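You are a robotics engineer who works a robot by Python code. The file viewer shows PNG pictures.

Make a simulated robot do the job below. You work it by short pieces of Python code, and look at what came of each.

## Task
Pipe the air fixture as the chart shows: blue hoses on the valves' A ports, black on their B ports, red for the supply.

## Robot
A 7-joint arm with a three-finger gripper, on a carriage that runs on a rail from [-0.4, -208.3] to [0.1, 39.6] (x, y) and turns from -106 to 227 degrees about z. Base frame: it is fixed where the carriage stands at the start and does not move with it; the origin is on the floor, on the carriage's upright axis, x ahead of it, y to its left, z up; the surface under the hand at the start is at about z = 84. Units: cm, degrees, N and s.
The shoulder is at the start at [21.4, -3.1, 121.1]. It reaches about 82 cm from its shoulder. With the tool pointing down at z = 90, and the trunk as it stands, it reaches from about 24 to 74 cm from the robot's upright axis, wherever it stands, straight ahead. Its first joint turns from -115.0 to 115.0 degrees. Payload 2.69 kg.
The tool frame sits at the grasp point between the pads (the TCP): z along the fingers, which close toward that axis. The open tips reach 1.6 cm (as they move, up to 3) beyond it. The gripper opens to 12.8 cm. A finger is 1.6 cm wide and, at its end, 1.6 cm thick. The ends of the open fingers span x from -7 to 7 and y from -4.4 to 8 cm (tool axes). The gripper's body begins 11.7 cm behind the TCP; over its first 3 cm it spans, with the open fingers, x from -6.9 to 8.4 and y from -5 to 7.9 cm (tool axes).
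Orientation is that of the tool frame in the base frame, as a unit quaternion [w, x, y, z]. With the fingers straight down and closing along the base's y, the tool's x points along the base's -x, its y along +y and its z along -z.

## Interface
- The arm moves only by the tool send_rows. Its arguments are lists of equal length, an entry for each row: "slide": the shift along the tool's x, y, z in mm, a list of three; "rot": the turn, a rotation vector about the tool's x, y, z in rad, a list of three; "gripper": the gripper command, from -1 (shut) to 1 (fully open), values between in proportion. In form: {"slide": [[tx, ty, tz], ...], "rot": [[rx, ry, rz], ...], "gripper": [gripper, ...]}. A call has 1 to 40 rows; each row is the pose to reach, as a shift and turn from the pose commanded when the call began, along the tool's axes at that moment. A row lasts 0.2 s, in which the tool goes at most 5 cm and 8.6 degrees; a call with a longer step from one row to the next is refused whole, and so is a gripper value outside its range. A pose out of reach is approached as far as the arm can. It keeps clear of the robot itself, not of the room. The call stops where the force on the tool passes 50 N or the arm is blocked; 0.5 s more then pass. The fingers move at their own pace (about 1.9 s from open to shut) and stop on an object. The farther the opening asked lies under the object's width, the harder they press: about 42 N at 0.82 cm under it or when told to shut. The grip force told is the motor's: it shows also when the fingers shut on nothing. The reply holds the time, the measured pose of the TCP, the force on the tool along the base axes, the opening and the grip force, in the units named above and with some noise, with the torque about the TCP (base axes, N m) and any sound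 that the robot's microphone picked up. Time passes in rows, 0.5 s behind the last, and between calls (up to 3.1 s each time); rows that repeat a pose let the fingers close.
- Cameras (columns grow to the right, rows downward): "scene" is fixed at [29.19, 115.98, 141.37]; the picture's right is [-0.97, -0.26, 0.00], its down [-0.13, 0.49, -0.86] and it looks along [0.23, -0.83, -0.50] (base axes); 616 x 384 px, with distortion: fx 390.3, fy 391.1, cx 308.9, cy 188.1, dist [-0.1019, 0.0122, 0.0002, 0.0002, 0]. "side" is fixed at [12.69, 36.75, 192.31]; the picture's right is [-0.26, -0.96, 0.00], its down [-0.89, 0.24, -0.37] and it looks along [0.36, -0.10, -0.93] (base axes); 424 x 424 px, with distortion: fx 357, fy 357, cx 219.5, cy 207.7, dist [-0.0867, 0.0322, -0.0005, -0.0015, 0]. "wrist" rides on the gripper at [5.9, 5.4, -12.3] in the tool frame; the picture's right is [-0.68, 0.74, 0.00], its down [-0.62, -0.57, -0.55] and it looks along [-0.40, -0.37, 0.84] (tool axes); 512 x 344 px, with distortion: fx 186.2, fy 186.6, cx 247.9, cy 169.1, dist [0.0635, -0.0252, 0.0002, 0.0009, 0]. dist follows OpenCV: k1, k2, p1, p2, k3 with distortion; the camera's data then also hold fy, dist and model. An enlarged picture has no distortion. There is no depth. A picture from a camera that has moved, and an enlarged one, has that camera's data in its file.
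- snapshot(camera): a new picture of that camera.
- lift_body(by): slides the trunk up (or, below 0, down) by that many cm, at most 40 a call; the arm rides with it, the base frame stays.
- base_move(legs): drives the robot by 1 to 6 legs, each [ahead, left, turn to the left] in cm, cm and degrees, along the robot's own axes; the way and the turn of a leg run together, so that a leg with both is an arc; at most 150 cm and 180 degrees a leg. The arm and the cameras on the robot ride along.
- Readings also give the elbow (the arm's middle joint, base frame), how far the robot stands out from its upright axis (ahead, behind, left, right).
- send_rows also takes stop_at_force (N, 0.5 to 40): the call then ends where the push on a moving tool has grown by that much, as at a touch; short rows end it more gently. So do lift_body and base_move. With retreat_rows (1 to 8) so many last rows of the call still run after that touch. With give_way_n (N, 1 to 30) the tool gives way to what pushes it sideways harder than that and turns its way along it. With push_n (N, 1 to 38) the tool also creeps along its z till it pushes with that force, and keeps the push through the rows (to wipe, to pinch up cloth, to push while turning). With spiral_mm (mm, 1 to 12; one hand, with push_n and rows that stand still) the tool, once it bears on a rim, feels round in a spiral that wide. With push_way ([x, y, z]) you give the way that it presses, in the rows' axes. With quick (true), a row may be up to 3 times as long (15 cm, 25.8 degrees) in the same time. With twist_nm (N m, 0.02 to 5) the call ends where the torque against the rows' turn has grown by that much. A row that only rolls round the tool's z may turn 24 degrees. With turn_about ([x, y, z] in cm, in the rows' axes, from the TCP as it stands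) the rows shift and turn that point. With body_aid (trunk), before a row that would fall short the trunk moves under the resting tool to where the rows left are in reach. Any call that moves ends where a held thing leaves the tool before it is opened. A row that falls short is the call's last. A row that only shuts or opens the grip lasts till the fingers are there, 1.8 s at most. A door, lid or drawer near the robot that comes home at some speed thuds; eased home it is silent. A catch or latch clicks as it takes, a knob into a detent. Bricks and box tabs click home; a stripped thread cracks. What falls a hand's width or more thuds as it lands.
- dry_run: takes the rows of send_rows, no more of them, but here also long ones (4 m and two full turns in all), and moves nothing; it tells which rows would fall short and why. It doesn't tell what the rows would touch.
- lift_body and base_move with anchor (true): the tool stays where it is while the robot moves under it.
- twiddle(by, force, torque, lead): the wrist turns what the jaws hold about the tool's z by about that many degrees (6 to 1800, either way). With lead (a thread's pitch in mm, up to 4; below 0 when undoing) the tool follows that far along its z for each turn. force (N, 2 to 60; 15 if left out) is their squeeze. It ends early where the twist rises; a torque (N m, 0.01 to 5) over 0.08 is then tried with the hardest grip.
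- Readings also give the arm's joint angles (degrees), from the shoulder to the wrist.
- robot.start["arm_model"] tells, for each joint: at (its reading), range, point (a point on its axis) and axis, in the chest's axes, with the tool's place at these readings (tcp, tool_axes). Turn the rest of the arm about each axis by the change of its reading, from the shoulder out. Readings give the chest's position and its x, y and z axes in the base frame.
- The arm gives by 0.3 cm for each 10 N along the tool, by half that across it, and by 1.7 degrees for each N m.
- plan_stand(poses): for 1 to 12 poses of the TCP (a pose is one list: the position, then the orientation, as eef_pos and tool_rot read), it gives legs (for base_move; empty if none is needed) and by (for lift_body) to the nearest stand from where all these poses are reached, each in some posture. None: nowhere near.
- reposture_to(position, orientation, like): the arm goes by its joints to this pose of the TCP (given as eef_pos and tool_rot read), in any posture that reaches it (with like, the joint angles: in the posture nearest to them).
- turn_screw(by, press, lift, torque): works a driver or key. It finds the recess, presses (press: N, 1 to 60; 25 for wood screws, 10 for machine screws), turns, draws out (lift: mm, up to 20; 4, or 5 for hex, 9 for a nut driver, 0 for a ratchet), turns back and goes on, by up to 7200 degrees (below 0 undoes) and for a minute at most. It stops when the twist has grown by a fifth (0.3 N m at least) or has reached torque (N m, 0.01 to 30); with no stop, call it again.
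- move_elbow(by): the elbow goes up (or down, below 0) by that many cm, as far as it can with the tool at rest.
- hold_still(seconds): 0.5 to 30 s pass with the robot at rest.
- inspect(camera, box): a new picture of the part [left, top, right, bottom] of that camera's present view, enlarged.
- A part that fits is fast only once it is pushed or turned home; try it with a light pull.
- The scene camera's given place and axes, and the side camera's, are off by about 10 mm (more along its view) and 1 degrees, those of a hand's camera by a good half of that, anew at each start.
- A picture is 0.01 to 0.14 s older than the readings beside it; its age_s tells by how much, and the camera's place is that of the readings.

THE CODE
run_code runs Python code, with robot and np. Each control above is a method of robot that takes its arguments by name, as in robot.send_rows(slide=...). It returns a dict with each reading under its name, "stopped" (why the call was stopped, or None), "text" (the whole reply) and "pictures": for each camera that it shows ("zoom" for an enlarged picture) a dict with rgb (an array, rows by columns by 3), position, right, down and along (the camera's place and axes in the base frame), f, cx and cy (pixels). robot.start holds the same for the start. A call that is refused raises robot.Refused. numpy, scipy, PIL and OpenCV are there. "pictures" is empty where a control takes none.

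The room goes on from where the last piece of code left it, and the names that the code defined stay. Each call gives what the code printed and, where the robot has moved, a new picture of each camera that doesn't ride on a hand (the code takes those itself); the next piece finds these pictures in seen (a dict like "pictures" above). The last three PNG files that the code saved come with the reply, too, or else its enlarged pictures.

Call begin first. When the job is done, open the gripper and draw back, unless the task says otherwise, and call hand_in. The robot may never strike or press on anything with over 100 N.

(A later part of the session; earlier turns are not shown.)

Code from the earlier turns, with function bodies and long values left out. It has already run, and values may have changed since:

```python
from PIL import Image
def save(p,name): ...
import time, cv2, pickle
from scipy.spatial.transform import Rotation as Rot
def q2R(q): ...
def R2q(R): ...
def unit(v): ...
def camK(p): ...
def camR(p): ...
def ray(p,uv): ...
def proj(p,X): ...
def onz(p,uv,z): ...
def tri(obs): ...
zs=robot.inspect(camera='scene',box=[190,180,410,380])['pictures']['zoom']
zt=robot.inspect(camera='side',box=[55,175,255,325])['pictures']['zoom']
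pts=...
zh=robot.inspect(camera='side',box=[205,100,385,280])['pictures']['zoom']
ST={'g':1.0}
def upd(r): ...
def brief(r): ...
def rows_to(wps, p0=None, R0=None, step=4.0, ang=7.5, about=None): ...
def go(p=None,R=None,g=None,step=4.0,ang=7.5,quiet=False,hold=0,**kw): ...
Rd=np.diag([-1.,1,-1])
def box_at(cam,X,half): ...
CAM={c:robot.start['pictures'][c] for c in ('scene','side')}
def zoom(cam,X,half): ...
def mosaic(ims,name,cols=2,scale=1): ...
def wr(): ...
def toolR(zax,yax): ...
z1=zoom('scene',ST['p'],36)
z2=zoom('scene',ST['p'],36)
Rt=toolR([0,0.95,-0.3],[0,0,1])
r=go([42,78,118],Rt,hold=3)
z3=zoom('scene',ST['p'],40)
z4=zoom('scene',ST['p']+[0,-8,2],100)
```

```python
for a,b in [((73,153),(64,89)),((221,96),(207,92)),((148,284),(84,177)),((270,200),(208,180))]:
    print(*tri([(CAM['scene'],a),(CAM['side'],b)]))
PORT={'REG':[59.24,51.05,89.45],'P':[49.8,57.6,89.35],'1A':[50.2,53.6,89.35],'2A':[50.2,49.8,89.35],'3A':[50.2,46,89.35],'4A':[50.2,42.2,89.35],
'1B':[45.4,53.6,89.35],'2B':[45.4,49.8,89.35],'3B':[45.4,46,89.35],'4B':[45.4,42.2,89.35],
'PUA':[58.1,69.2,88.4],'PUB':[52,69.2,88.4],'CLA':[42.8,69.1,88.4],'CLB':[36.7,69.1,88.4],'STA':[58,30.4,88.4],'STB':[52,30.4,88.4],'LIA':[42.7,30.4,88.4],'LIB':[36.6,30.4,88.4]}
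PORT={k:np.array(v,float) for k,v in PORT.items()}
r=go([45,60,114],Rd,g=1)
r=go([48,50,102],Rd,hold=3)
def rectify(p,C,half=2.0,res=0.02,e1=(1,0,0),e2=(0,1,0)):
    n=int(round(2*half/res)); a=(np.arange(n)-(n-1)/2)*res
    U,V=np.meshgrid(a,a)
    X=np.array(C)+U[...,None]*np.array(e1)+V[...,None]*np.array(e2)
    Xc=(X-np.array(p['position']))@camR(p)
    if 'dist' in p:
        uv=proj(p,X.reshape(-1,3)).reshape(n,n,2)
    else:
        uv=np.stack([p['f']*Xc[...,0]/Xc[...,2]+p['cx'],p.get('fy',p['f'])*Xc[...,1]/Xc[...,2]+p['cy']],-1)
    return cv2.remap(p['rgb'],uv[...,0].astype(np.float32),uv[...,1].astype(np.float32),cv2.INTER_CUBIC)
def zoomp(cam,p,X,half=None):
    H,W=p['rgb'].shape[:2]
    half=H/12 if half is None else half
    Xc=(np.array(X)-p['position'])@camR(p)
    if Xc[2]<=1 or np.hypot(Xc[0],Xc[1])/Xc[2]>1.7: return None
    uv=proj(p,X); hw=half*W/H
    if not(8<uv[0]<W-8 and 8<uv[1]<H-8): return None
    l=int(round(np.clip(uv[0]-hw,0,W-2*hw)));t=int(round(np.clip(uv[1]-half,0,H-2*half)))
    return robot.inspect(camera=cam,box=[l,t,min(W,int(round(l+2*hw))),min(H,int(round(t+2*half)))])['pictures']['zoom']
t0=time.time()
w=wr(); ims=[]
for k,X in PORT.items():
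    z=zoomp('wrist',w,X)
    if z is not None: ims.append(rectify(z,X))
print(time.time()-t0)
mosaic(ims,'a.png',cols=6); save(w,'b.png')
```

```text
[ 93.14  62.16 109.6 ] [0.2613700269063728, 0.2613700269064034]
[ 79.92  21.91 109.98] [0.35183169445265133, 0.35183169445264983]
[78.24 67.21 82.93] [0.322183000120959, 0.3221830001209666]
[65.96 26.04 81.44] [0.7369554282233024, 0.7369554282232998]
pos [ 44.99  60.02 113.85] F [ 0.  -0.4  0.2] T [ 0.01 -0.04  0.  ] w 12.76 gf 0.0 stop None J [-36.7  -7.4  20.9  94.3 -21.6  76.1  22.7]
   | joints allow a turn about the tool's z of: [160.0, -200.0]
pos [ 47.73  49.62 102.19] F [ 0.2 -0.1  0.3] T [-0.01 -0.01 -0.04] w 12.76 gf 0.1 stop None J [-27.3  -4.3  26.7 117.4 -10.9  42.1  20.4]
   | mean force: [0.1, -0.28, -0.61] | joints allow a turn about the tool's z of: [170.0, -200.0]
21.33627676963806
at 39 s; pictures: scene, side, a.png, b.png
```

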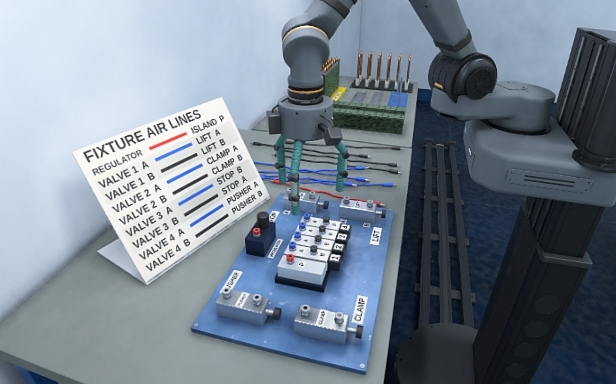

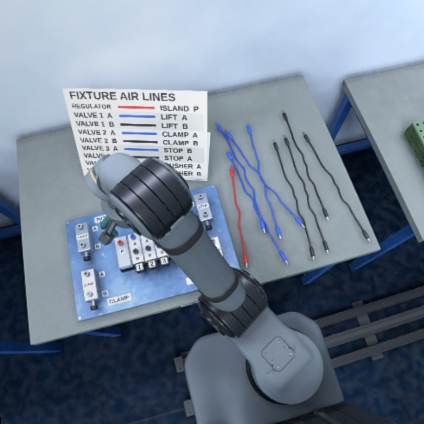

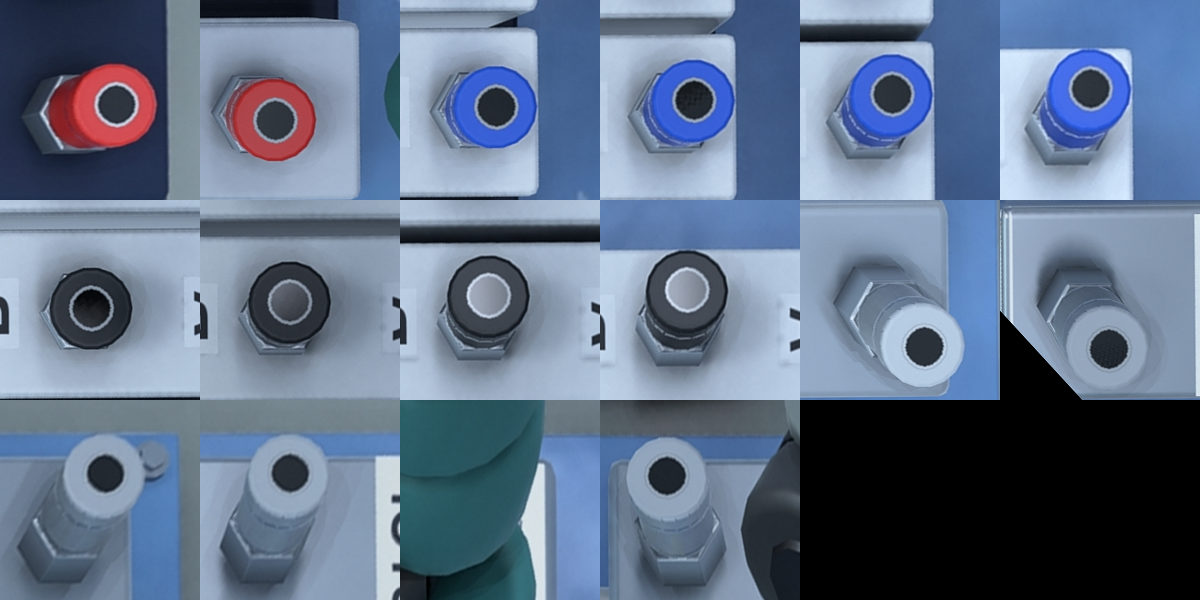

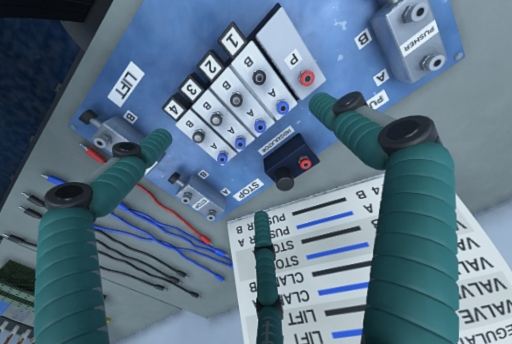

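```python
def detect(z,X,half=2.0,res=0.02,search=1.2):
    im=rectify(z,X,half,res).astype(np.float32)
    g=cv2.GaussianBlur(im.mean(2),(0,0),1.0)
    gx=cv2.Sobel(g,cv2.CV_32F,1,0)/8; gy=cv2.Sobel(g,cv2.CV_32F,0,1)/8
    m=np.hypot(gx,gy)+2.0; gx2=gx/m; gy2=gy/m
    # doubled-angle field: polarity free
    c2=(gx2**2-gy2**2); s2=2*gx2*gy2
    a=np.arange(-50,51)*res; U,V=np.meshgrid(a,a); r=np.hypot(U,V)+1e-9; th=np.arctan2(V,U)
    def ring(r0,s): 
        k=np.exp(-(r-r0)**2/2/s**2); return k/k.sum()
    K=ring(0.37,0.025)*1.0+ring(0.82,0.025)*0.6
    sc=cv2.filter2D(c2,-1,(K*np.cos(2*th)).astype(np.float32))+cv2.filter2D(s2,-1,(K*np.sin(2*th)).astype(np.float32))
    n=im.shape[0]; b=(np.arange(n)-(n-1)/2)*res; UU,VV=np.meshgrid(b,b)
    sc[np.hypot(UU,VV)>search]=0
    j,i=np.unravel_index(sc.argmax(),sc.shape)
    dx=0.5*(sc[j,i-1]-sc[j,i+1])/(sc[j,i-1]-2*sc[j,i]+sc[j,i+1]); dy=0.5*(sc[j-1,i]-sc[j+1,i])/(sc[j-1,i]-2*sc[j,i]+sc[j+1,i])
    P=np.array(X)+[b[i]+dx*res,b[j]+dy*res,0]
    vis=im.astype(np.uint8).copy(); cv2.circle(vis,(int(i),int(j)),18,(255,255,0),1)
    return P,float(sc[j,i]),vis
OBS=[]
def collect(keys=None,show=None):
    w=wr(); ims=[]; out=[]
    for k,X in PORT.items():
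        if keys and k not in keys: continue
        z=zoomp('wrist',w,X)
        if z is None: continue
        P,s,vis=detect(z,X)
        dc=camR(z).T@(P-z['position'])
        OBS.append(dict(k=k,pos=np.array(z['position']),R=camR(z),n=dc[:2]/dc[2],s=s,view=len(VIEWS)))
        ims.append(vis); out.append(f"{k}:{s:.2f}")
    VIEWS.append(w); print(' '.join(out)); return ims
VIEWS=[]
ims=collect(); mosaic(ims,'a.png',cols=8,scale=0.7)
def Rz(a): return Rot.from_euler('z',a,degrees=True).as_matrix()
def Ry(a): return Rot.from_euler('y',a,degrees=True).as_matrix()
def Rx(a): return Rot.from_euler('x',a,degrees=True).as_matrix()
for p,R in [([48,42,100],Rz(90)@Rd),([46,40,99],Rz(160)@Rd),([48,50,104],Rz(45)@Rd),([46,56,100],Rz(-50)@Rd),([44,62,99],Rz(-130)@Rd)]:
    r=go(p,R,hold=3,quiet=True); r=go(p,R,hold=3); collect()
```

```text
REG:1.18 P:1.12 1A:1.13 2A:1.14 3A:1.14 4A:1.10 1B:1.23 2B:1.14 3B:1.02 4B:0.99 PUA:1.17 PUB:1.04 STA:1.10 STB:1.04 LIA:0.18 LIB:1.07
pos [47.86 42.03 99.9 ] F [-0.7 -0.1 -0.4] T [-0.01  0.01 -0.02] w 12.76 gf 0.1 stop None J [ -7.7 -21.3  27.1 125.6  -8.5  31.6 -69. ]
   | mean force: [-0.04, 0.21, 0.03] | joints allow a turn about the tool's z of: [260.0, -110.0]
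REG:0.29 P:0.24 1A:0.29 2A:0.32 3A:0.32 4A:0.22 1B:0.26 2B:0.20 3B:0.23 4B:0.23 PUA:0.44 PUB:0.29 CLA:0.32 CLB:0.08 STA:1.14 STB:1.03
pos [46.09 40.03 99.09] F [-0.4 -0.4  0.3] T [ 0.   -0.03  0.04] w 12.76 gf 0.0 stop None J [   3.   -35.5   26.7  129.9   -7.3   26.9 -134.2]
   | mean force: [0.02, -0.37, 0.35] | joints allow a turn about the tool's z of: [340.0, -40.0]
REG:0.17 P:0.28 1A:0.40 2A:0.37 3A:0.39 4A:0.32 1B:0.30 2B:0.30 3B:0.24 4B:0.21 PUA:0.26 PUB:0.30 CLA:0.27 CLB:0.27 LIA:0.20 LIB:0.19
pos [ 48.07  49.93 104.  ] F [-0.9  0.6  0.2] T [0.03 0.05 0.03] w 12.76 gf 0.0 stop None J [-19.5 -15.6  25.3 114.3 -12.   47.1 -22.5]
   | mean force: [0.04, -0.3, 0.38] | joints allow a turn about the tool's z of: [210.0, -150.0]
REG:1.23 P:1.15 1A:1.08 2A:1.06 3A:1.05 4A:1.08 1B:1.12 2B:1.24 3B:1.17 4B:1.12 PUA:0.29 PUB:0.08 CLA:0.32 CLB:0.33 STA:0.12 STB:1.04 LIA:0.84
pos [46.04 56.   99.96] F [ 0.1 -0.2 -0.1] T [ 0.01 -0.02  0.  ] w 12.76 gf 0.1 stop None J [-38.3   1.1  32.6 113.4 -10.3  39.2  76.9]
   | mean force: [0.14, -0.41, -0.42] | joints allow a turn about the tool's z of: [110.0, -260.0]
REG:1.19 P:0.99 1A:1.08 2A:1.02 3A:1.02 4A:0.94 1B:1.14 2B:1.10 3B:1.05 4B:1.01 STA:0.37 STB:0.34 LIA:0.29 LIB:0.23
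pos [44.06 61.99 98.98] F [ 0.1 -0.2  0.4] T [-0.01  0.04  0.04] w 12.76 gf 0.0 stop None J [-54.3  14.7  37.9 105.3 -11.   42.5 157.9]
   | mean force: [0.18, -0.09, -0.23] | joints allow a turn about the tool's z of: [20.0, -340.0]
P:0.27 1A:0.33 2A:0.35 3A:0.37 4A:0.31 1B:0.25 2B:0.10 3B:0.13 4B:0.16 PUB:0.29 CLA:0.28 CLB:0.32 LIA:0.24 LIB:0.10
at 60 s; pictures: scene, side, a.png
```

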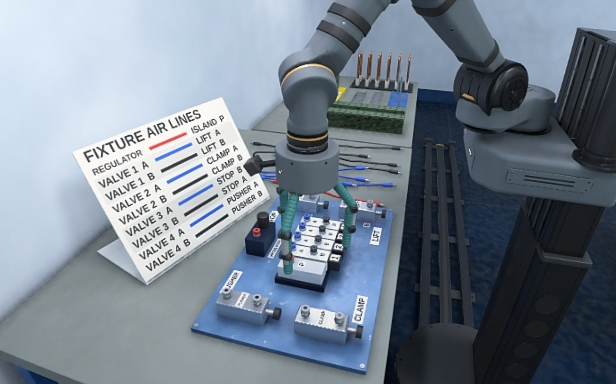

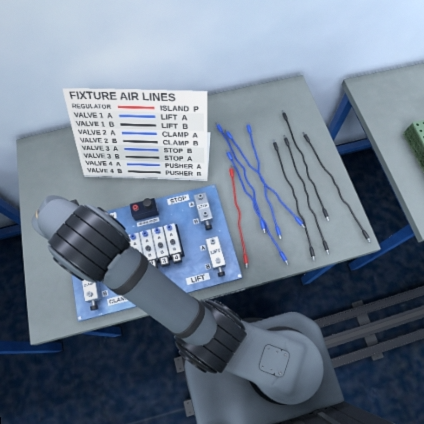

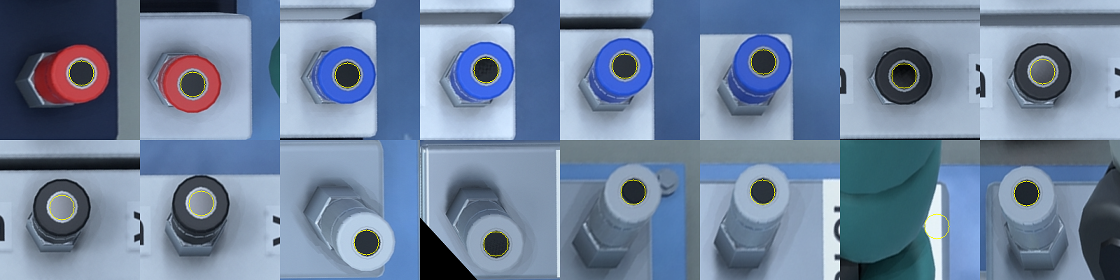

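```python
from scipy.optimize import least_squares
CAL={'wrist':np.zeros(6),'scene':np.zeros(6),'side':np.zeros(6)}
def fix(p,cam):
    if p is None or p.get('fixed'): return p
    c=CAL[cam]; R=camR(p); q=dict(p); q['nom']=(np.array(p['position']),R)
    q['position']=np.array(p['position'])+R@c[:3]; R2=R@Rot.from_rotvec(c[3:]).as_matrix()
    q['right'],q['down'],q['along']=R2.T; q['fixed']=True; return q
def wr(): return fix(robot.snapshot(camera='wrist')['pictures']['wrist'],'wrist')
_zoomp=zoomp
def zoomp(cam,p,X,half=None): return fix(_zoomp(cam,p,X,half),cam)
PORT0={k:v.copy() for k,v in PORT.items()}
def BA(verbose=True):
    ob=[o for o in OBS if o['s']>0.75]; keys=list(PORT)
    def res(x):
        c=x[:6]; P=x[6:].reshape(-1,3); dR=Rot.from_rotvec(c[3:]).as_matrix(); out=[]
        for o in ob:
            Xc=(o['R']@dR).T@(P[keys.index(o['k'])]-o['pos']-o['R']@c[:3])
            d=unit(np.r_[o['n'],1]); out+=list(np.cross(Xc,d)/0.02)
        out+=list(c[:3]/0.6)+list(c[3:]/0.01)
        out+=list(((P-np.array([PORT0[k] for k in keys]))/1.5).ravel())
        return np.array(out)
    x0=np.r_[CAL['wrist'],np.array([PORT[k] for k in keys]).ravel()]
    s=least_squares(res,x0,loss='soft_l1',f_scale=2)
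    CAL['wrist']=s.x[:6]
    for k,v in zip(keys,s.x[6:].reshape(-1,3)): PORT[k]=v
    e=np.linalg.norm(res(s.x)[:3*len(ob)].reshape(-1,3),axis=1)*0.02
    print('cal',s.x[:3],np.degrees(s.x[3:6]),'rms',np.sqrt((e**2).mean()),'max',e.max(),len(ob))
    print('per view',[round(float(np.mean([x for x,o in zip(e,ob) if o['view']==v])),3) for v in sorted(set(o['view'] for o in ob))])
    if verbose:
        for k in keys: print(k,PORT[k],sum(o['k']==k for o in ob))
BA()
def collect(keys=None):
    w=wr(); ims=[]; out=[]
    for k,X in PORT.items():
        if keys and k not in keys: continue
        z=zoomp('wrist',w,X)
        if z is None: continue
        P,s,vis=detect(z,X,half=2.8,search=1.8)
        dc=camR(z).T@(P-z['position'])
        OBS.append(dict(k=k,pos=z['nom'][0],R=z['nom'][1],n=dc[:2]/dc[2],s=s,view=len(VIEWS)))
        ims.append(vis); out.append(f"{k}:{s:.2f}")
    VIEWS.append(w); print(' '.join(out)); return ims
ims=collect()
```

```text
cal [-0.04 -1.01  0.54] [-0.05  0.2   0.52] rms 0.01085519715020048 max 0.03917791289978481 39
per view [0.007, 0.014, 0.009, 0.007]
REG [58.39 51.69 89.77] 3
P [48.63 58.28 89.78] 3
1A [49.39 54.23 89.74] 3
2A [49.35 50.5  89.69] 3
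3A [49.3  46.77 89.64] 3
4A [49.27 43.02 89.56] 3
1B [44.77 54.3  89.68] 3
2B [44.72 50.56 89.61] 3
3B [44.68 46.81 89.56] 3
4B [44.64 43.05 89.46] 3
PUA [57.74 69.93 88.58] 1
PUB [51.54 69.95 88.65] 1
CLA [42.8 69.1 88.4] 0
CLB [36.7 69.1 88.4] 0
STA [56.97 31.37 88.5 ] 2
STB [50.93 31.42 88.53] 3
LIA [41.9  31.04 87.91] 1
LIB [35.68 31.11 87.94] 1
P:0.98 1A:0.49 2A:0.37 3A:0.97 4A:0.98 1B:1.10 2B:0.51 3B:0.13 4B:0.15 PUB:0.89 CLA:0.98 CLB:0.94 LIA:1.12 LIB:0.10
at 60 s; pictures: 202_zoom.png, 203_zoom.png, 204_zoom.png
```

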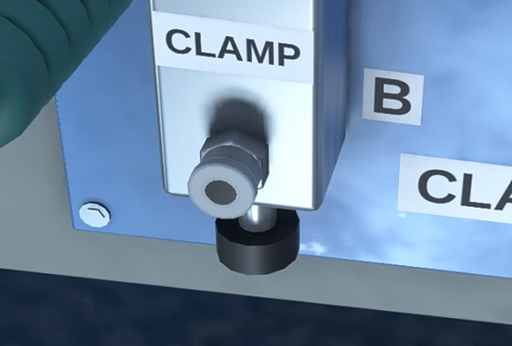

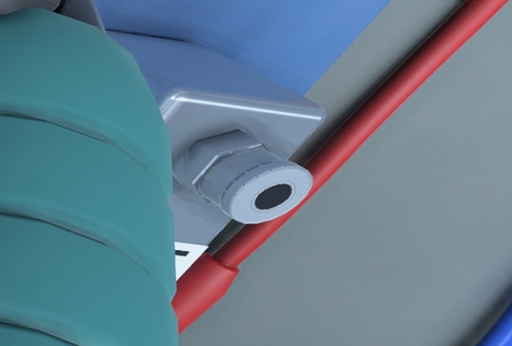

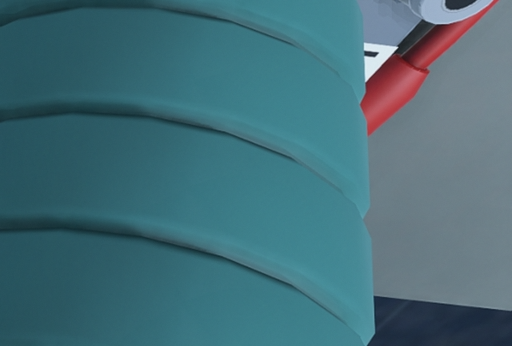

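```python
def tiny(): Image.fromarray(np.zeros((8,8,3),np.uint8)).save('t.png')
BA(False)
for p,R in [([44,64,102],Rz(-70)@Rd),([50,62,102],Rx(25)@Rz(-10)@Rd),([48,44,101],Rx(-30)@Rz(-20)@Rd),([44,36,100],Ry(25)@Rz(20)@Rd),([50,40,100],Ry(-20)@Rz(90)@Rd),([46,40,100],Rz(160)@Rd),([46,60,102],Rx(20)@Rz(100)@Rd)]:
    t=robot.dry_run(**rows_to([(p,R,1)]))['text']
    if 'every row' not in t: print(t); continue
    r=go(p,R,hold=3,quiet=True); r=go(p,R,hold=3,quiet=True); print(r['eef_pos'],r['joint angles']); collect(); BA(False)
BA(); tiny()
```

```text
cal [ 0.14 -1.11  0.68] [-0.18 -0.13  0.18] rms 0.021310775262440698 max 0.07009949779478755 47
per view [0.011, 0.035, 0.019, 0.016, 0.013]
[43.92, 64.02, 101.91] [-47.0, 1.8, 35.6, 100.6, -13.7, 51.1, 101.9]
REG:0.11 P:0.87 1A:0.89 2A:0.85 3A:0.83 4A:0.80 1B:1.00 2B:0.97 3B:0.96 4B:0.94 PUA:1.01 PUB:0.91 CLA:0.96 CLB:0.88 STA:1.05 STB:1.00 LIA:0.96 LIB:0.18
cal [ 0.1  -0.66  0.21] [ 0.04  0.12 -0.43] rms 0.03422676472976939 max 0.12186468910601346 63
per view [0.017, 0.089, 0.027, 0.032, 0.027, 0.029]
[49.96, 62.08, 101.91] [-17.5, -17.2, 34.8, 111.2, 40.1, 32.3, -5.7]
REG:1.05 P:0.98 1A:0.88 2A:0.92 3A:0.86 4A:0.89 1B:1.03 2B:1.06 3B:0.94 4B:0.98 PUA:0.97 PUB:0.95 CLA:0.99 CLB:0.98 STB:0.86 LIA:0.26
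cal [ 0.16 -0.13 -0.69] [-0.08  0.02 -0.52] rms 0.037039441936492105 max 0.17502130339047142 78
per view [0.016, 0.127, 0.026, 0.03, 0.029, 0.027, 0.026]
[47.88, 44.11, 100.87] [-35.3, -4.0, 40.8, 105.4, -46.1, 66.8, 60.7]
REG:1.02 2A:0.95 3A:0.92 4A:0.94 3B:0.93 4B:0.96 STA:0.95 STB:0.95 LIA:0.96 LIB:1.09
cal [ 0.22 -0.11 -0.69] [-0.05 -0.1  -0.38] rms 0.04152707324020291 max 0.13318421387659263 88
per view [0.022, 0.092, 0.036, 0.046, 0.027, 0.03, 0.033, 0.044]
[43.97, 35.8, 99.96] [-10.4, -2.3, 38.0, 111.6, -11.6, 64.9, -29.7]
REG:0.09 P:0.88 1A:0.23 2A:0.18 3A:0.91 4A:0.94 1B:0.95 2B:0.39 3B:0.25 4B:0.92 STA:0.19 STB:0.93 LIA:0.95 LIB:1.01
cal [ 0.18 -0.06 -0.7 ] [-0.04 -0.02 -0.28] rms 0.04760952808233673 max 0.14728186063015097 96
per view [0.039, 0.103, 0.05, 0.047, 0.025, 0.037, 0.041, 0.038, 0.035]
[49.77, 39.97, 100.02] [-0.6, -37.2, 22.8, 143.7, -106.3, 14.4, 45.1]
REG:0.90 P:0.91 1A:0.87 2A:0.85 3A:0.90 4A:0.93 1B:0.86 2B:0.29 3B:0.25 4B:0.28 PUA:0.94 PUB:0.98 CLA:0.11 CLB:0.75 STA:0.90 STB:0.98
cal [ 0.16 -0.19 -0.65] [-0.17 -0.1  -0.21] rms 0.05641995158754405 max 0.15079620809730515 107
per view [0.053, 0.063, 0.087, 0.043, 0.043, 0.049, 0.05, 0.019, 0.048, 0.053]
[45.92, 40.2, 100.08] [4.7, -38.2, 25.6, 128.3, -8.1, 30.4, -134.5]
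REG:0.17 P:0.90 1A:0.86 2A:0.89 3A:0.88 4A:0.92 1B:0.95 2B:1.00 3B:0.99 4B:1.08 PUA:0.96 PUB:0.77 CLA:0.68 CLB:1.06 STB:0.91 LIA:0.90 LIB:0.26
cal [ 0.17 -0.15 -0.64] [-0.15 -0.05 -0.25] rms 0.05725539880035772 max 0.12786858556781364 121
per view [0.053, 0.092, 0.073, 0.041, 0.019, 0.052, 0.047, 0.023, 0.049, 0.093, 0.029]
[45.91, 60.07, 102.04] [-7.7, -35.6, 30.7, 116.3, 31.2, 27.6, -98.1]
REG:1.06 P:0.99 1A:0.91 2A:0.90 1B:1.04 PUA:0.98 PUB:0.94 CLA:0.86 CLB:0.15
cal [ 0.12 -0.13 -0.64] [-0.11  0.02 -0.29] rms 0.062234682334832 max 0.1456356402864895 129
per view [0.063, 0.078, 0.091, 0.043, 0.032, 0.047, 0.043, 0.038, 0.043, 0.078, 0.045, 0.09]
cal [ 0.12 -0.13 -0.64] [-0.11  0.02 -0.29] rms 0.062234682374146214 max 0.14563564740102344 129
per view [0.063, 0.078, 0.091, 0.043, 0.032, 0.047, 0.043, 0.038, 0.043, 0.078, 0.045, 0.09]
REG [58.39 51.76 91.19] 7
P [48.57 58.23 91.22] 10
1A [49.36 54.2  91.23] 8
2A [49.35 50.49 91.21] 9
3A [49.35 46.8  91.23] 10
4A [49.34 43.09 91.22] 10
1B [44.75 54.22 91.18] 10
2B [44.78 50.5  91.22] 6
3B [44.76 46.79 91.21] 7
4B [44.74 43.1  91.19] 8
PUA [57.23 69.65 90.26] 6
PUB [51.2  69.67 90.24] 7
CLA [42.12 69.68 90.25] 4
CLB [36.14 69.68 90.28] 4
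STA [57.1  31.52 90.27] 5
STB [51.1  31.56 90.29] 9
LIA [42.09 31.59 90.3 ] 6
LIB [36.1  31.69 90.4 ] 3
at 84 s; pictures: scene, side, t.png
```

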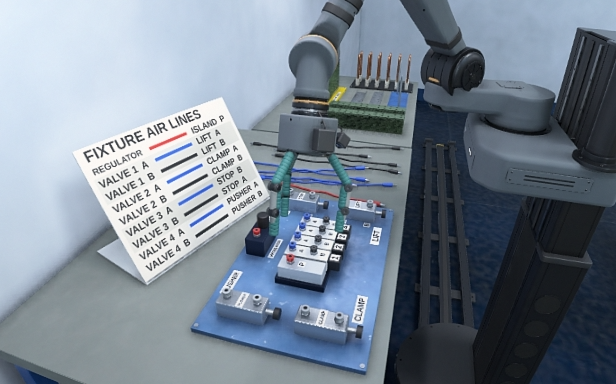

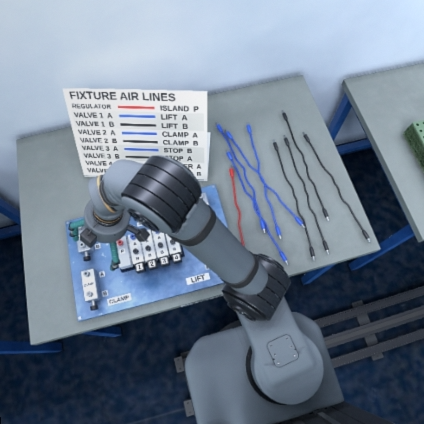

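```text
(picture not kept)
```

```python
def BA2(useF=True,sp=0.05,sr=0.002,apply=False):
    ob=[o for o in OBS if o['s']>0.75]; keys=list(PORT); vs=sorted(set(o['view'] for o in ob))
    ki=np.array([keys.index(o['k']) for o in ob]); vi=np.array([vs.index(o['view']) for o in ob])
    pos=np.array([o['pos'] for o in ob]); RR=np.array([o['R'] for o in ob]); N=np.array([o['n'] for o in ob]); nP=len(keys)
    def res(x):
        c=x[:6]; f=x[6:9]; P=x[9:9+3*nP].reshape(-1,3); V=x[9+3*nP:].reshape(-1,6)
        dR=Rot.from_rotvec(c[3:]).as_matrix()
        D=P[ki]-pos-RR@c[:3]-V[vi,:3]; D=D-np.cross(V[vi,3:],D)
        Xc=np.einsum('nij,ni->nj',RR,D)@dR
        d=np.c_[N*(1+f[0])+f[1:],np.ones(len(N))]; d/=np.linalg.norm(d,axis=1)[:,None]
        return np.r_[np.cross(Xc,d).ravel()/0.008,c[:3]/0.6,c[3:]/0.01,f/(0.02 if useF else 1e-6),(V[:,:3]/sp).ravel(),(V[:,3:]/sr).ravel()]
    x0=np.r_[CAL['wrist'],0,0,0,np.array([PORT[k] for k in keys]).ravel(),np.zeros(6*len(vs))]
    s=least_squares(res,x0,loss='soft_l1',f_scale=3)
    e=np.linalg.norm(res(s.x)[:3*len(ob)].reshape(-1,3),axis=1)*0.008
    print('cal',s.x[:3],np.degrees(s.x[3:6]),'f',s.x[6:9].round(4).tolist(),'rms',np.sqrt((e**2).mean()),'max',e.max())
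    V=s.x[9+3*nP:].reshape(-1,6)
    if sp>1e-4: print(np.c_[V[:,:3],np.degrees(V[:,3:])])
    P=s.x[9:9+3*nP].reshape(-1,3)
    if apply:
        CAL['wrist']=s.x[:6]
        for k,v in zip(keys,P): PORT[k]=v
    return dict(zip(keys,P))
BA2(True,1e-5,1e-6); P=BA2(True,0.1,0.003); P=BA2(False,0.1,0.003)
for k in P: print(k,P[k])
```

```text
cal [ 0.04 -0.09 -0.78] [-0.3  -0.06 -0.27] f [-0.0049, 0.0047, -0.0048] rms 0.061889039150827246 max 0.1609259156874665
cal [ 0.13 -0.22 -0.62] [-0.34 -0.03 -0.31] f [0.0012, 0.0002, 0.0005] rms 0.008078853928222312 max 0.025967547479878127
[[-0.1   0.06 -0.04 -0.03 -0.1   0.01]
 [ 0.05 -0.02  0.02 -0.02 -0.07 -0.02]
 [-0.07 -0.04 -0.1   0.12  0.06  0.06]
 [-0.06  0.09  0.01 -0.15 -0.03 -0.  ]
 [-0.02 -0.04  0.03 -0.07  0.03 -0.03]
 [ 0.06 -0.06 -0.06  0.03  0.06  0.03]
 [ 0.    0.    0.07  0.01  0.04 -0.03]
 [ 0.06  0.01  0.03  0.01  0.11  0.  ]
 [ 0.06 -0.04  0.08  0.02  0.17 -0.06]
 [ 0.02  0.05 -0.06  0.09 -0.1  -0.06]
 [-0.09  0.   -0.01 -0.07 -0.08  0.04]
 [ 0.09 -0.01  0.03  0.03 -0.01  0.07]]
cal [ 0.13 -0.22 -0.65] [-0.37 -0.02 -0.31] f [0.0, 0.0, -0.0] rms 0.008094302641776428 max 0.026207292602901656
[[-0.11  0.06 -0.04 -0.04 -0.1   0.01]
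 [ 0.05 -0.02  0.02 -0.02 -0.07 -0.02]
 [-0.07 -0.04 -0.09  0.12  0.06  0.06]
 [-0.06  0.09  0.01 -0.15 -0.03 -0.  ]
 [-0.02 -0.04  0.03 -0.07  0.02 -0.03]
 [ 0.06 -0.06 -0.07  0.02  0.06  0.03]
 [-0.   -0.    0.07  0.02  0.04 -0.03]
 [ 0.06  0.01  0.04  0.02  0.11 -0.01]
 [ 0.06 -0.04  0.08  0.02  0.17 -0.06]
 [ 0.03  0.05 -0.06  0.1  -0.1  -0.06]
 [-0.09  0.   -0.01 -0.05 -0.08  0.03]
 [ 0.09 -0.01  0.03  0.02 -0.01  0.07]]
REG [58.32 51.78 91.3 ]
P [48.54 58.21 91.27]
1A [49.33 54.19 91.29]
2A [49.33 50.49 91.27]
3A [49.32 46.79 91.28]
4A [49.31 43.08 91.28]
1B [44.74 54.2  91.24]
2B [44.73 50.5  91.24]
3B [44.72 46.79 91.25]
4B [44.72 43.09 91.23]
PUA [57.17 69.58 90.41]
PUB [51.17 69.59 90.39]
CLA [42.17 69.6  90.42]
CLB [36.15 69.63 90.38]
STA [57.09 31.58 90.37]
STB [51.08 31.59 90.4 ]
LIA [42.09 31.61 90.39]
LIB [36.08 31.63 90.39]
at 84 s; pictures: none, as the robot has not moved
```

```python
BA2(False,0.1,0.003,apply=True)
r=go([48,45,112],Rd,hold=1)
r=upd(robot.base_move(legs=[[0,-35,0]])); brief(r); print(r['robot x, y, heading'])
def calfix(cam,init):
    ob=[]
    for k,X in PORT.items():
        p=fix(CAM[cam],cam)
        z=zoomp(cam,p,X)
        P,s,vis=detect(z,X+init,half=2.8,search=1.5)
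        dc=camR(z).T@(P-z['position']); ob.append((k,s,unit(dc),vis))
    R=camR(CAM[cam]); o=np.array(CAM[cam]['position'])
    good=[x for x in ob if x[1]>0.45]
    def res(c):
        R2=R@Rot.from_rotvec(c[3:]).as_matrix()
        return np.r_[np.concatenate([np.cross(R2.T@(PORT[k]-o-R@c[:3]),d) for k,s,d,v in good])/0.03,c[:3]/1.0,c[3:]/0.017]
    s=least_squares(res,CAL[cam],loss='soft_l1',f_scale=2); CAL[cam]=s.x
    e=np.linalg.norm(res(s.x)[:-6].reshape(-1,3),axis=1)*0.03
    print(cam,s.x[:3],np.degrees(s.x[3:]),e.round(2),[round(x[1],2) for x in ob]); return [x[3] for x in ob]
# first guess from my hand-picked pixels
for cam,zz,i in (('scene',zs,0),('side',zt,1)):
    R=camR(zz); o=np.array(zz['position'])
    def res(c):
        R2=R@Rot.from_rotvec(c[3:]).as_matrix()
        return np.r_[np.concatenate([np.cross(R2.T@(PORT[k]-o-R@c[:3]),R.T@ray(zz,pts[k][i])[1]) for k in pts if k in PORT])/0.15,c[:3]/1.0,c[3:]/0.017]
    CAL[cam]=least_squares(res,np.zeros(6)).x; print(CAL[cam])
a=calfix('scene',np.zeros(3)); b=calfix('side',np.zeros(3)); mosaic(a+b,'a.png',cols=12,scale=0.35)
```

```text
cal [ 0.13 -0.22 -0.65] [-0.37 -0.02 -0.31] f [0.0, 0.0, -0.0] rms 0.008094302641776428 max 0.026207292602901656
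[[-0.11  0.06 -0.04 -0.04 -0.1   0.01]
 [ 0.05 -0.02  0.02 -0.02 -0.07 -0.02]
 [-0.07 -0.04 -0.09  0.12  0.06  0.06]
 [-0.06  0.09  0.01 -0.15 -0.03 -0.  ]
 [-0.02 -0.04  0.03 -0.07  0.02 -0.03]
 [ 0.06 -0.06 -0.07  0.02  0.06  0.03]
 [-0.   -0.    0.07  0.02  0.04 -0.03]
 [ 0.06  0.01  0.04  0.02  0.11 -0.01]
 [ 0.06 -0.04  0.08  0.02  0.17 -0.06]
 [ 0.03  0.05 -0.06  0.1  -0.1  -0.06]
 [-0.09  0.   -0.01 -0.05 -0.08  0.03]
 [ 0.09 -0.01  0.03  0.02 -0.01  0.07]]
pos [ 48.09  44.93 112.13] F [0.2 0.3 0. ] T [-0.03 -0.03  0.  ] w 12.76 gf 0.1 stop None J [-25.6   1.   11.7 113.  -17.6  64.6   6.5]
   | joints allow a turn about the tool's z of: [180.0, -190.0]
pos [ 48.25   7.7  112.06] F [0.1 0.2 0. ] T [-0.01  0.    0.02] w 12.76 gf 0.2 stop None J [-25.6   1.   11.7 113.  -17.7  64.6   6.6]
[0.06, -11.21, -1.1]
[-0.21 -0.27  0.08  0.01  0.   -0.02]
[-0.55 -0.1   0.09 -0.01 -0.    0.  ]
scene [ 0.08 -0.58  0.26] [ 0.3  -0.01 -0.44] [0.02 0.03 0.02 0.01 0.02 0.01 0.01 0.01 0.01 0.02 0.02 0.   0.02 0.02 0.01 0.01 0.01 0.01] [1.02, 0.92, 0.98, 0.98, 0.98, 0.95, 0.97, 1.0, 1.0, 0.96, 0.96, 0.98, 0.92, 0.88, 1.04, 1.1, 1.02, 0.94]
side [-0.35 -0.46  0.39] [-0.68 -0.24  0.02] [0.01 0.02 0.03 0.02 0.01 0.04 0.02 0.02 0.03 0.03 0.01 0.   0.   0.03 0.01 0.02 0.01 0.01] [1.0, 0.94, 0.9, 0.9, 0.92, 0.91, 1.02, 1.05, 1.04, 1.06, 1.06, 0.98, 1.06, 0.88, 1.05, 1.0, 1.07, 0.88]
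at 90 s; pictures: scene, side, a.png
```

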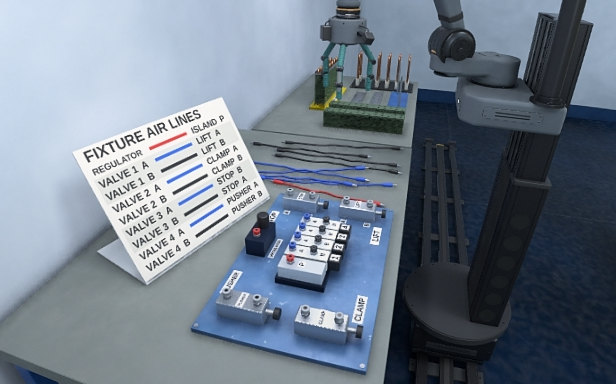

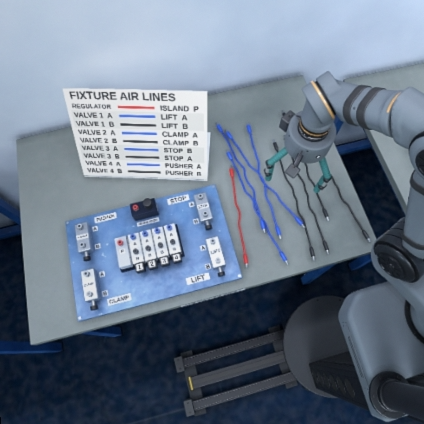

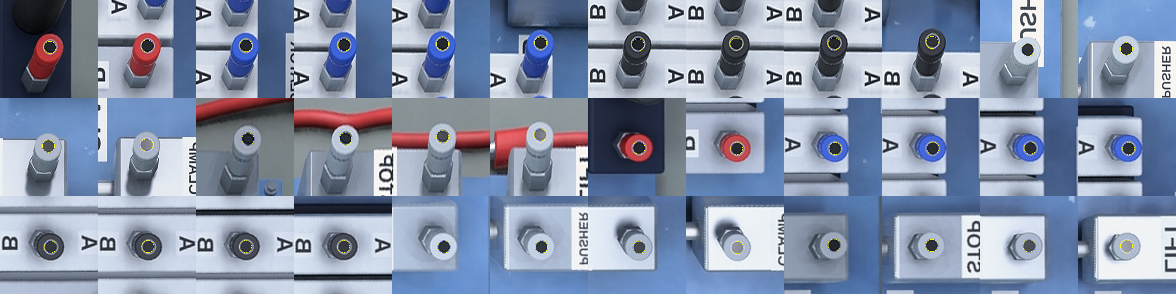

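```python
CAMF={c:fix(CAM[c],c) for c in CAM}
def zoom(cam,X,half=None):
    p=CAMF[cam] if cam!='wrist' else wr()
    return zoomp(cam,p,X,half)
def topview(p,x0,x1,y0,y1,z,s=12,grid=5):
    xs=x1-(np.arange(int((x1-x0)*s))+.5)/s; ys=y1-(np.arange(int((y1-y0)*s))+.5)/s
    Y,X=np.meshgrid(ys,xs); P=np.stack([X,Y,np.full_like(X,z)],-1)
    uv=proj(p,P.reshape(-1,3)).reshape(X.shape+(2,)).astype(np.float32)
    im=cv2.remap(p['rgb'],uv[...,0],uv[...,1],cv2.INTER_CUBIC); ov=im.copy()
    for x in np.arange(np.ceil(x0/grid)*grid,x1,grid):
        j=int((x1-x)*s); cv2.line(ov,(0,j),(im.shape[1],j),(255,255,0),1)
    for y in np.arange(np.ceil(y0/grid)*grid,y1,grid):
        i=int((y1-y)*s); cv2.line(ov,(i,0),(i,im.shape[0]),(255,255,0),1)
    im=cv2.addWeighted(im,0.75,ov,0.25,0)
    for x in np.arange(np.ceil(x0/grid)*grid,x1,grid): cv2.putText(im,f'{x:g}',(0,int((x1-x)*s)),0,0.4,(255,255,0),1)
    for y in np.arange(np.ceil(y0/grid)*grid,y1,grid): cv2.putText(im,f'{y:g}',(int((y1-y)*s),10),0,0.4,(255,255,0),1)
    return im
im=topview(fix(zh,'side'),25,92,-20,32,84.6)
Image.fromarray(im).save('a.png')
X=np.array([34,11.5,84.6])
a=topview(zoom('side',X),29,39,7,15,84.6,50,1); b=topview(zoom('scene',X),29,39,7,15,84.6,50,1)
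X=np.array([67,19,84.6])
c=topview(zoom('side',X),62,72,15,23,84.6,50,1); d=topview(zoom('scene',X),62,72,15,23,84.6,50,1)
mosaic([a,b,c,d],'b.png',cols=4,scale=0.8)
for a,b in [((73,153),(64,89)),((221,96),(207,92)),((148,284),(84,177)),((270,200),(208,180))]:
    print(*tri([(CAMF['scene'],a),(CAMF['side'],b)]))
for k in ('s1','s2','s3'): print(tri([(fix(zs,'scene'),pts[k][0]),(fix(zt,'side'),pts[k][1])]))
```

```text
[ 91.73  62.68 110.44] [0.07635036012219175, 0.07635036012216416]
[ 78.76  23.17 111.05] [0.18775790966067235, 0.18775790966067837]
[76.7  67.67 84.68] [0.022585791064597616, 0.022585791064595098]
[64.75 27.32 83.39] [0.1955158194188461, 0.1955158194188375]
(array([61.4 , 74.82, 85.47]), [0.03699820781605293, 0.03699820781606211])
(array([30.98, 74.9 , 85.48]), [0.00651628873685113, 0.00651628873685406])
(array([30.94, 26.5 , 85.27]), [0.010743845114299154, 0.0107438451143052])
at 90 s; pictures: a.png, b.png
```

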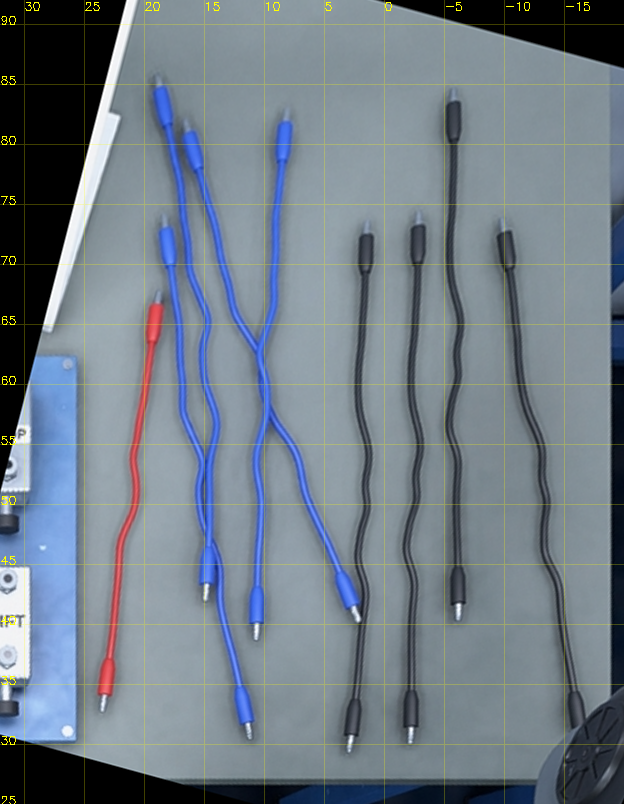

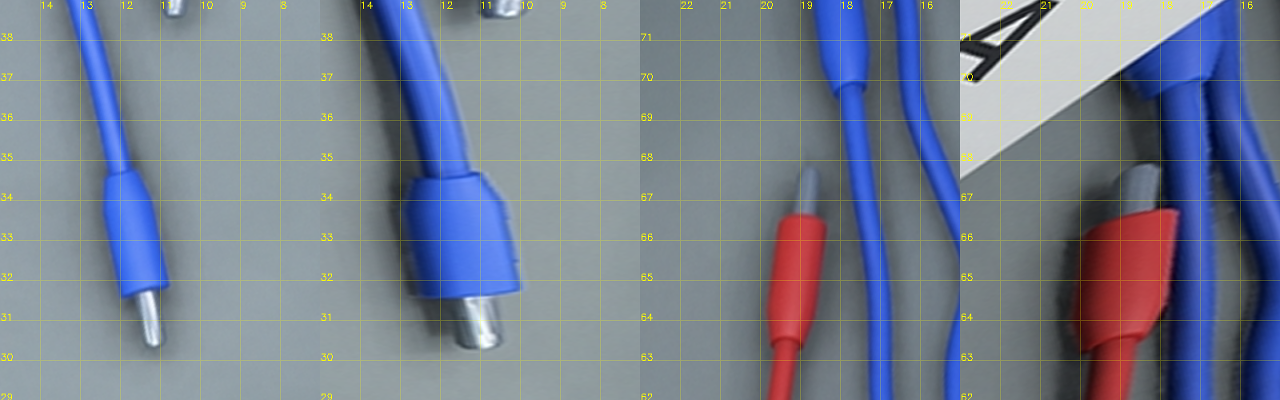

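```python
def w2g(w): return (w+0.05)/6.43-1
def rerr(R): return np.degrees(np.linalg.norm(Rot.from_matrix(ST['R'].T@R).as_rotvec()))
def settle(p,R,tol=0.05,n=4,**kw):
    p=np.array(p,float)
    for i in range(n):
        r=go(p,R,hold=2,quiet=True,**kw)
        if r['stopped'] or (np.linalg.norm(ST['p']-p)<tol and rerr(R)<0.4): break
    return r
def chk(wps):
    t=robot.dry_run(**rows_to(wps,step=1000,ang=170))['text']; return t
r=go([48,-5,108],Rd,g=w2g(1.65))
r=upd(robot.base_move(legs=[[0,22,0]])); print(r['robot x, y, heading'],r['eef_pos'])
r=upd(robot.lift_body(by=4)); brief(r)
print(chk([([35,-9,100],Rd,0),([35,-9,86],Rd,0)]))
r=go([35,-9,100],Rd); r=settle([35,-9,88],Rd); brief(r)
r=go([35,-9,85],Rd,step=0.1,stop_at_force=3)
r=upd(robot.hold_still(seconds=0.6)); brief(r)
z1=zoom('scene',ST['p']); 
r=go(ST['p']+[0,0,4],Rd)
save(z1,'a.png')
```

```text
pos [ 47.85  -5.04 108.06] F [ 0.6  0.4 -1. ] T [-0.02 -0.01  0.02] w 3.57 gf 1.1 stop None J [-12.1   4.6   9.3 127.7 -13.   49.9  -6.9]
   | joints allow a turn about the tool's z of: [200.0, -180.0]
[-0.29, 11.5, -0.4] [47.81, 17.97, 108.21]
pos [ 47.84  18.05 112.1 ] F [ 0.9  0.1 -0.2] T [0. 0. 0.] w 1.66 gf 0.3 stop None J [-12.4   4.8   9.3 127.8 -13.1  49.8  -6.6]
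every row is in reach
pos [34.88 -8.97 99.98] F [-0.2  0.4 -0.2] T [-0.01  0.01  0.03] w 1.66 gf 0.2 stop None J [ -2.9  60.6  28.7 139.5  -3.4  13.6 -61.9]
   | joints allow a turn about the tool's z of: [240.0, -120.0]
pos [35.22 -9.13 88.03] F [-0.5 -0.3 -0.6] T [0.03 0.   0.01] w 1.66 gf 0.0 stop None J [-16.1  76.1  52.1 127.2  -4.1   0.7 -57. ]
   | mean force: [0.18, -0.06, 0.18] | joints allow a turn about the tool's z of: [360.0, -270.0]
pos [35.09 -8.86 86.84] F [-0.2 -0.2  0.6] T [-0.01 -0.02  0.  ] w 1.66 gf 0.0 stop stopped in row 15: the force on the tool changed by as much as was asked; the commanded pose now lies on the row's line, as far along as the tool got J [-17.5  77.8  56.  125.2  -3.   -1.3 -57.4]
   | joints allow a turn about the tool's z of: [360.0, -270.0] | stopped in row 15: the force on the tool changed by as much as was asked; the commanded pose now lies on the row's line, as far along as the tool got
pos [35.11 -8.86 86.84] F [-0.2  0.2 -0.7] T [ 0.01 -0.04 -0.01] w 1.66 gf 0.1 stop None J [-17.5  77.8  55.9 125.3  -3.1  -1.4 -57.3]
   | mean force: [0.24, -0.05, 0.19]
pos [35.03 -8.65 90.68] F [-0.5  0.3  0. ] T [-0.04 -0.01  0.  ] w 1.66 gf 0.0 stop None J [-14.8  74.6  52.  128.8  -3.4  -1.  -56.2]
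   | joints allow a turn about the tool's z of: [360.0, -270.0]
at 106 s; pictures: scene, side, a.png
```

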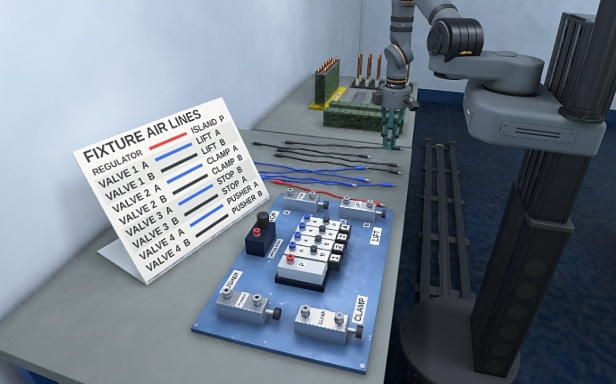

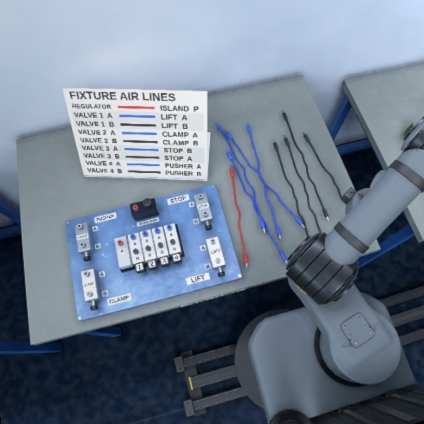

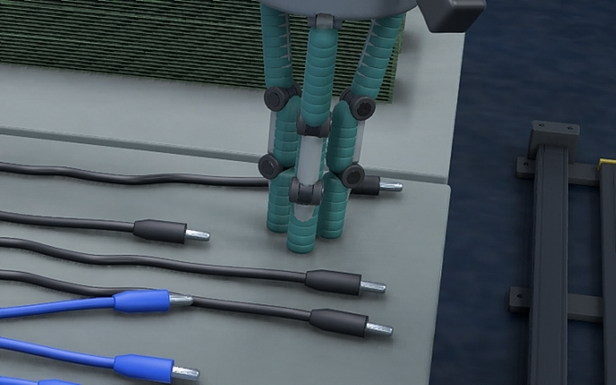

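```python
def circ(C,ax,r,n=24):
    ax=unit(ax); a=unit(np.cross(ax,[0.3,0.5,0.81])); b=np.cross(ax,a); t=np.linspace(0,2*np.pi,n+1)
    return np.array(C)+r*(np.cos(t)[:,None]*a+np.sin(t)[:,None]*b)
def poly(im,p,X,col=(255,255,0)):
    cv2.polylines(im,[np.round(proj(p,X)*16).astype(np.int32)],False,col,1,cv2.LINE_AA,4)
def fingers(im,z,p,R,w,tip):
    rho=w/2+0.8
    for a in (90,210,330):
        poly(im,z,circ(p+R@[rho*np.cos(np.radians(a)),rho*np.sin(np.radians(a)),tip],R[:,2],0.8))
im=z1['rgb'].copy(); fingers(im,z1,np.array([35.11,-8.86,86.84]),Rd,1.66,2.8)
r=go([45,-9,100],Rd,quiet=True); r=go([68,-14.5,100],Rd)
r=settle([68,-14.5,88.5],Rd); brief(r)
r=go([68,-14.5,85],Rd,step=0.1,stop_at_force=4)
r=upd(robot.hold_still(seconds=0.6)); brief(r)
z2=zoom('scene',ST['p']); im2=z2['rgb'].copy(); fingers(im2,z2,ST['p'],ST['R'],1.66,ST['p'][2]-84)
r=go(ST['p']+[0,0,6],Rd)
mosaic([im[150:300,220:400],im2[150:300,220:400]],'a.png',scale=2.5)
```

```text
pos [ 67.93 -14.38  99.85] F [ 0.5 -0.4  0.4] T [ 0.03 -0.03  0.01] w 1.66 gf 0.0 stop None J [ 23.4  -1.6  71.7  38.8 -23.6  82.3 -46.1]
   | joints allow a turn about the tool's z of: [230.0, -120.0]
pos [ 67.88 -14.37  88.65] F [-0.8  0.  -0.4] T [ 0.01  0.03 -0.02] w 1.66 gf 0.1 stop None J [ 18.5   5.   91.4  21.9 -22.3  78.8 -46.5]
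   | out of reach, approached as far as the arm can: row 1 (row 1: the arm can't take that pose from this posture; short by 0.4 cm and 0.0 degrees) | joints allow a turn about the tool's z of: [220.0, -130.0]
pos [ 67.63 -14.32  86.94] F [ 1.  -0.6  2.4] T [-0.01  0.   -0.02] w 1.66 gf 0.1 stop stopped in row 24: the force on the tool changed by as much as was asked; the commanded pose now lies on the row's line, as far along as the tool got J [ 23.4  -1.5  96.8  13.8 -23.5  82.1 -46.2]
   | out of reach, approached as far as the arm can: row 23 (row 23: the arm can't take that pose from this posture; short by 0.4 cm and 0.0 degrees) | joints allow a turn about the tool's z of: [220.0, -120.0] | stopped in row 24: the force on the tool changed by as much as was asked; the commanded pose now lies on the row's line, as far along as the tool got
pos [ 67.63 -14.32  86.94] F [0.5 1.1 2.1] T [-0.06  0.02  0.  ] w 1.66 gf 0.0 stop None J [ 23.4  -1.5  96.8  13.8 -23.5  82.1 -46.2]
   | mean force: [0.69, -0.27, 2.39]
pos [ 67.72 -14.37  92.98] F [0.3 0.4 0.1] T [-0.04 -0.01 -0.02] w 1.66 gf 0.1 stop None J [ 13.5  11.6  80.1  35.8 -21.   75.4 -47. ]
   | joints allow a turn about the tool's z of: [230.0, -130.0]
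at 122 s; pictures: scene, side, a.png
```

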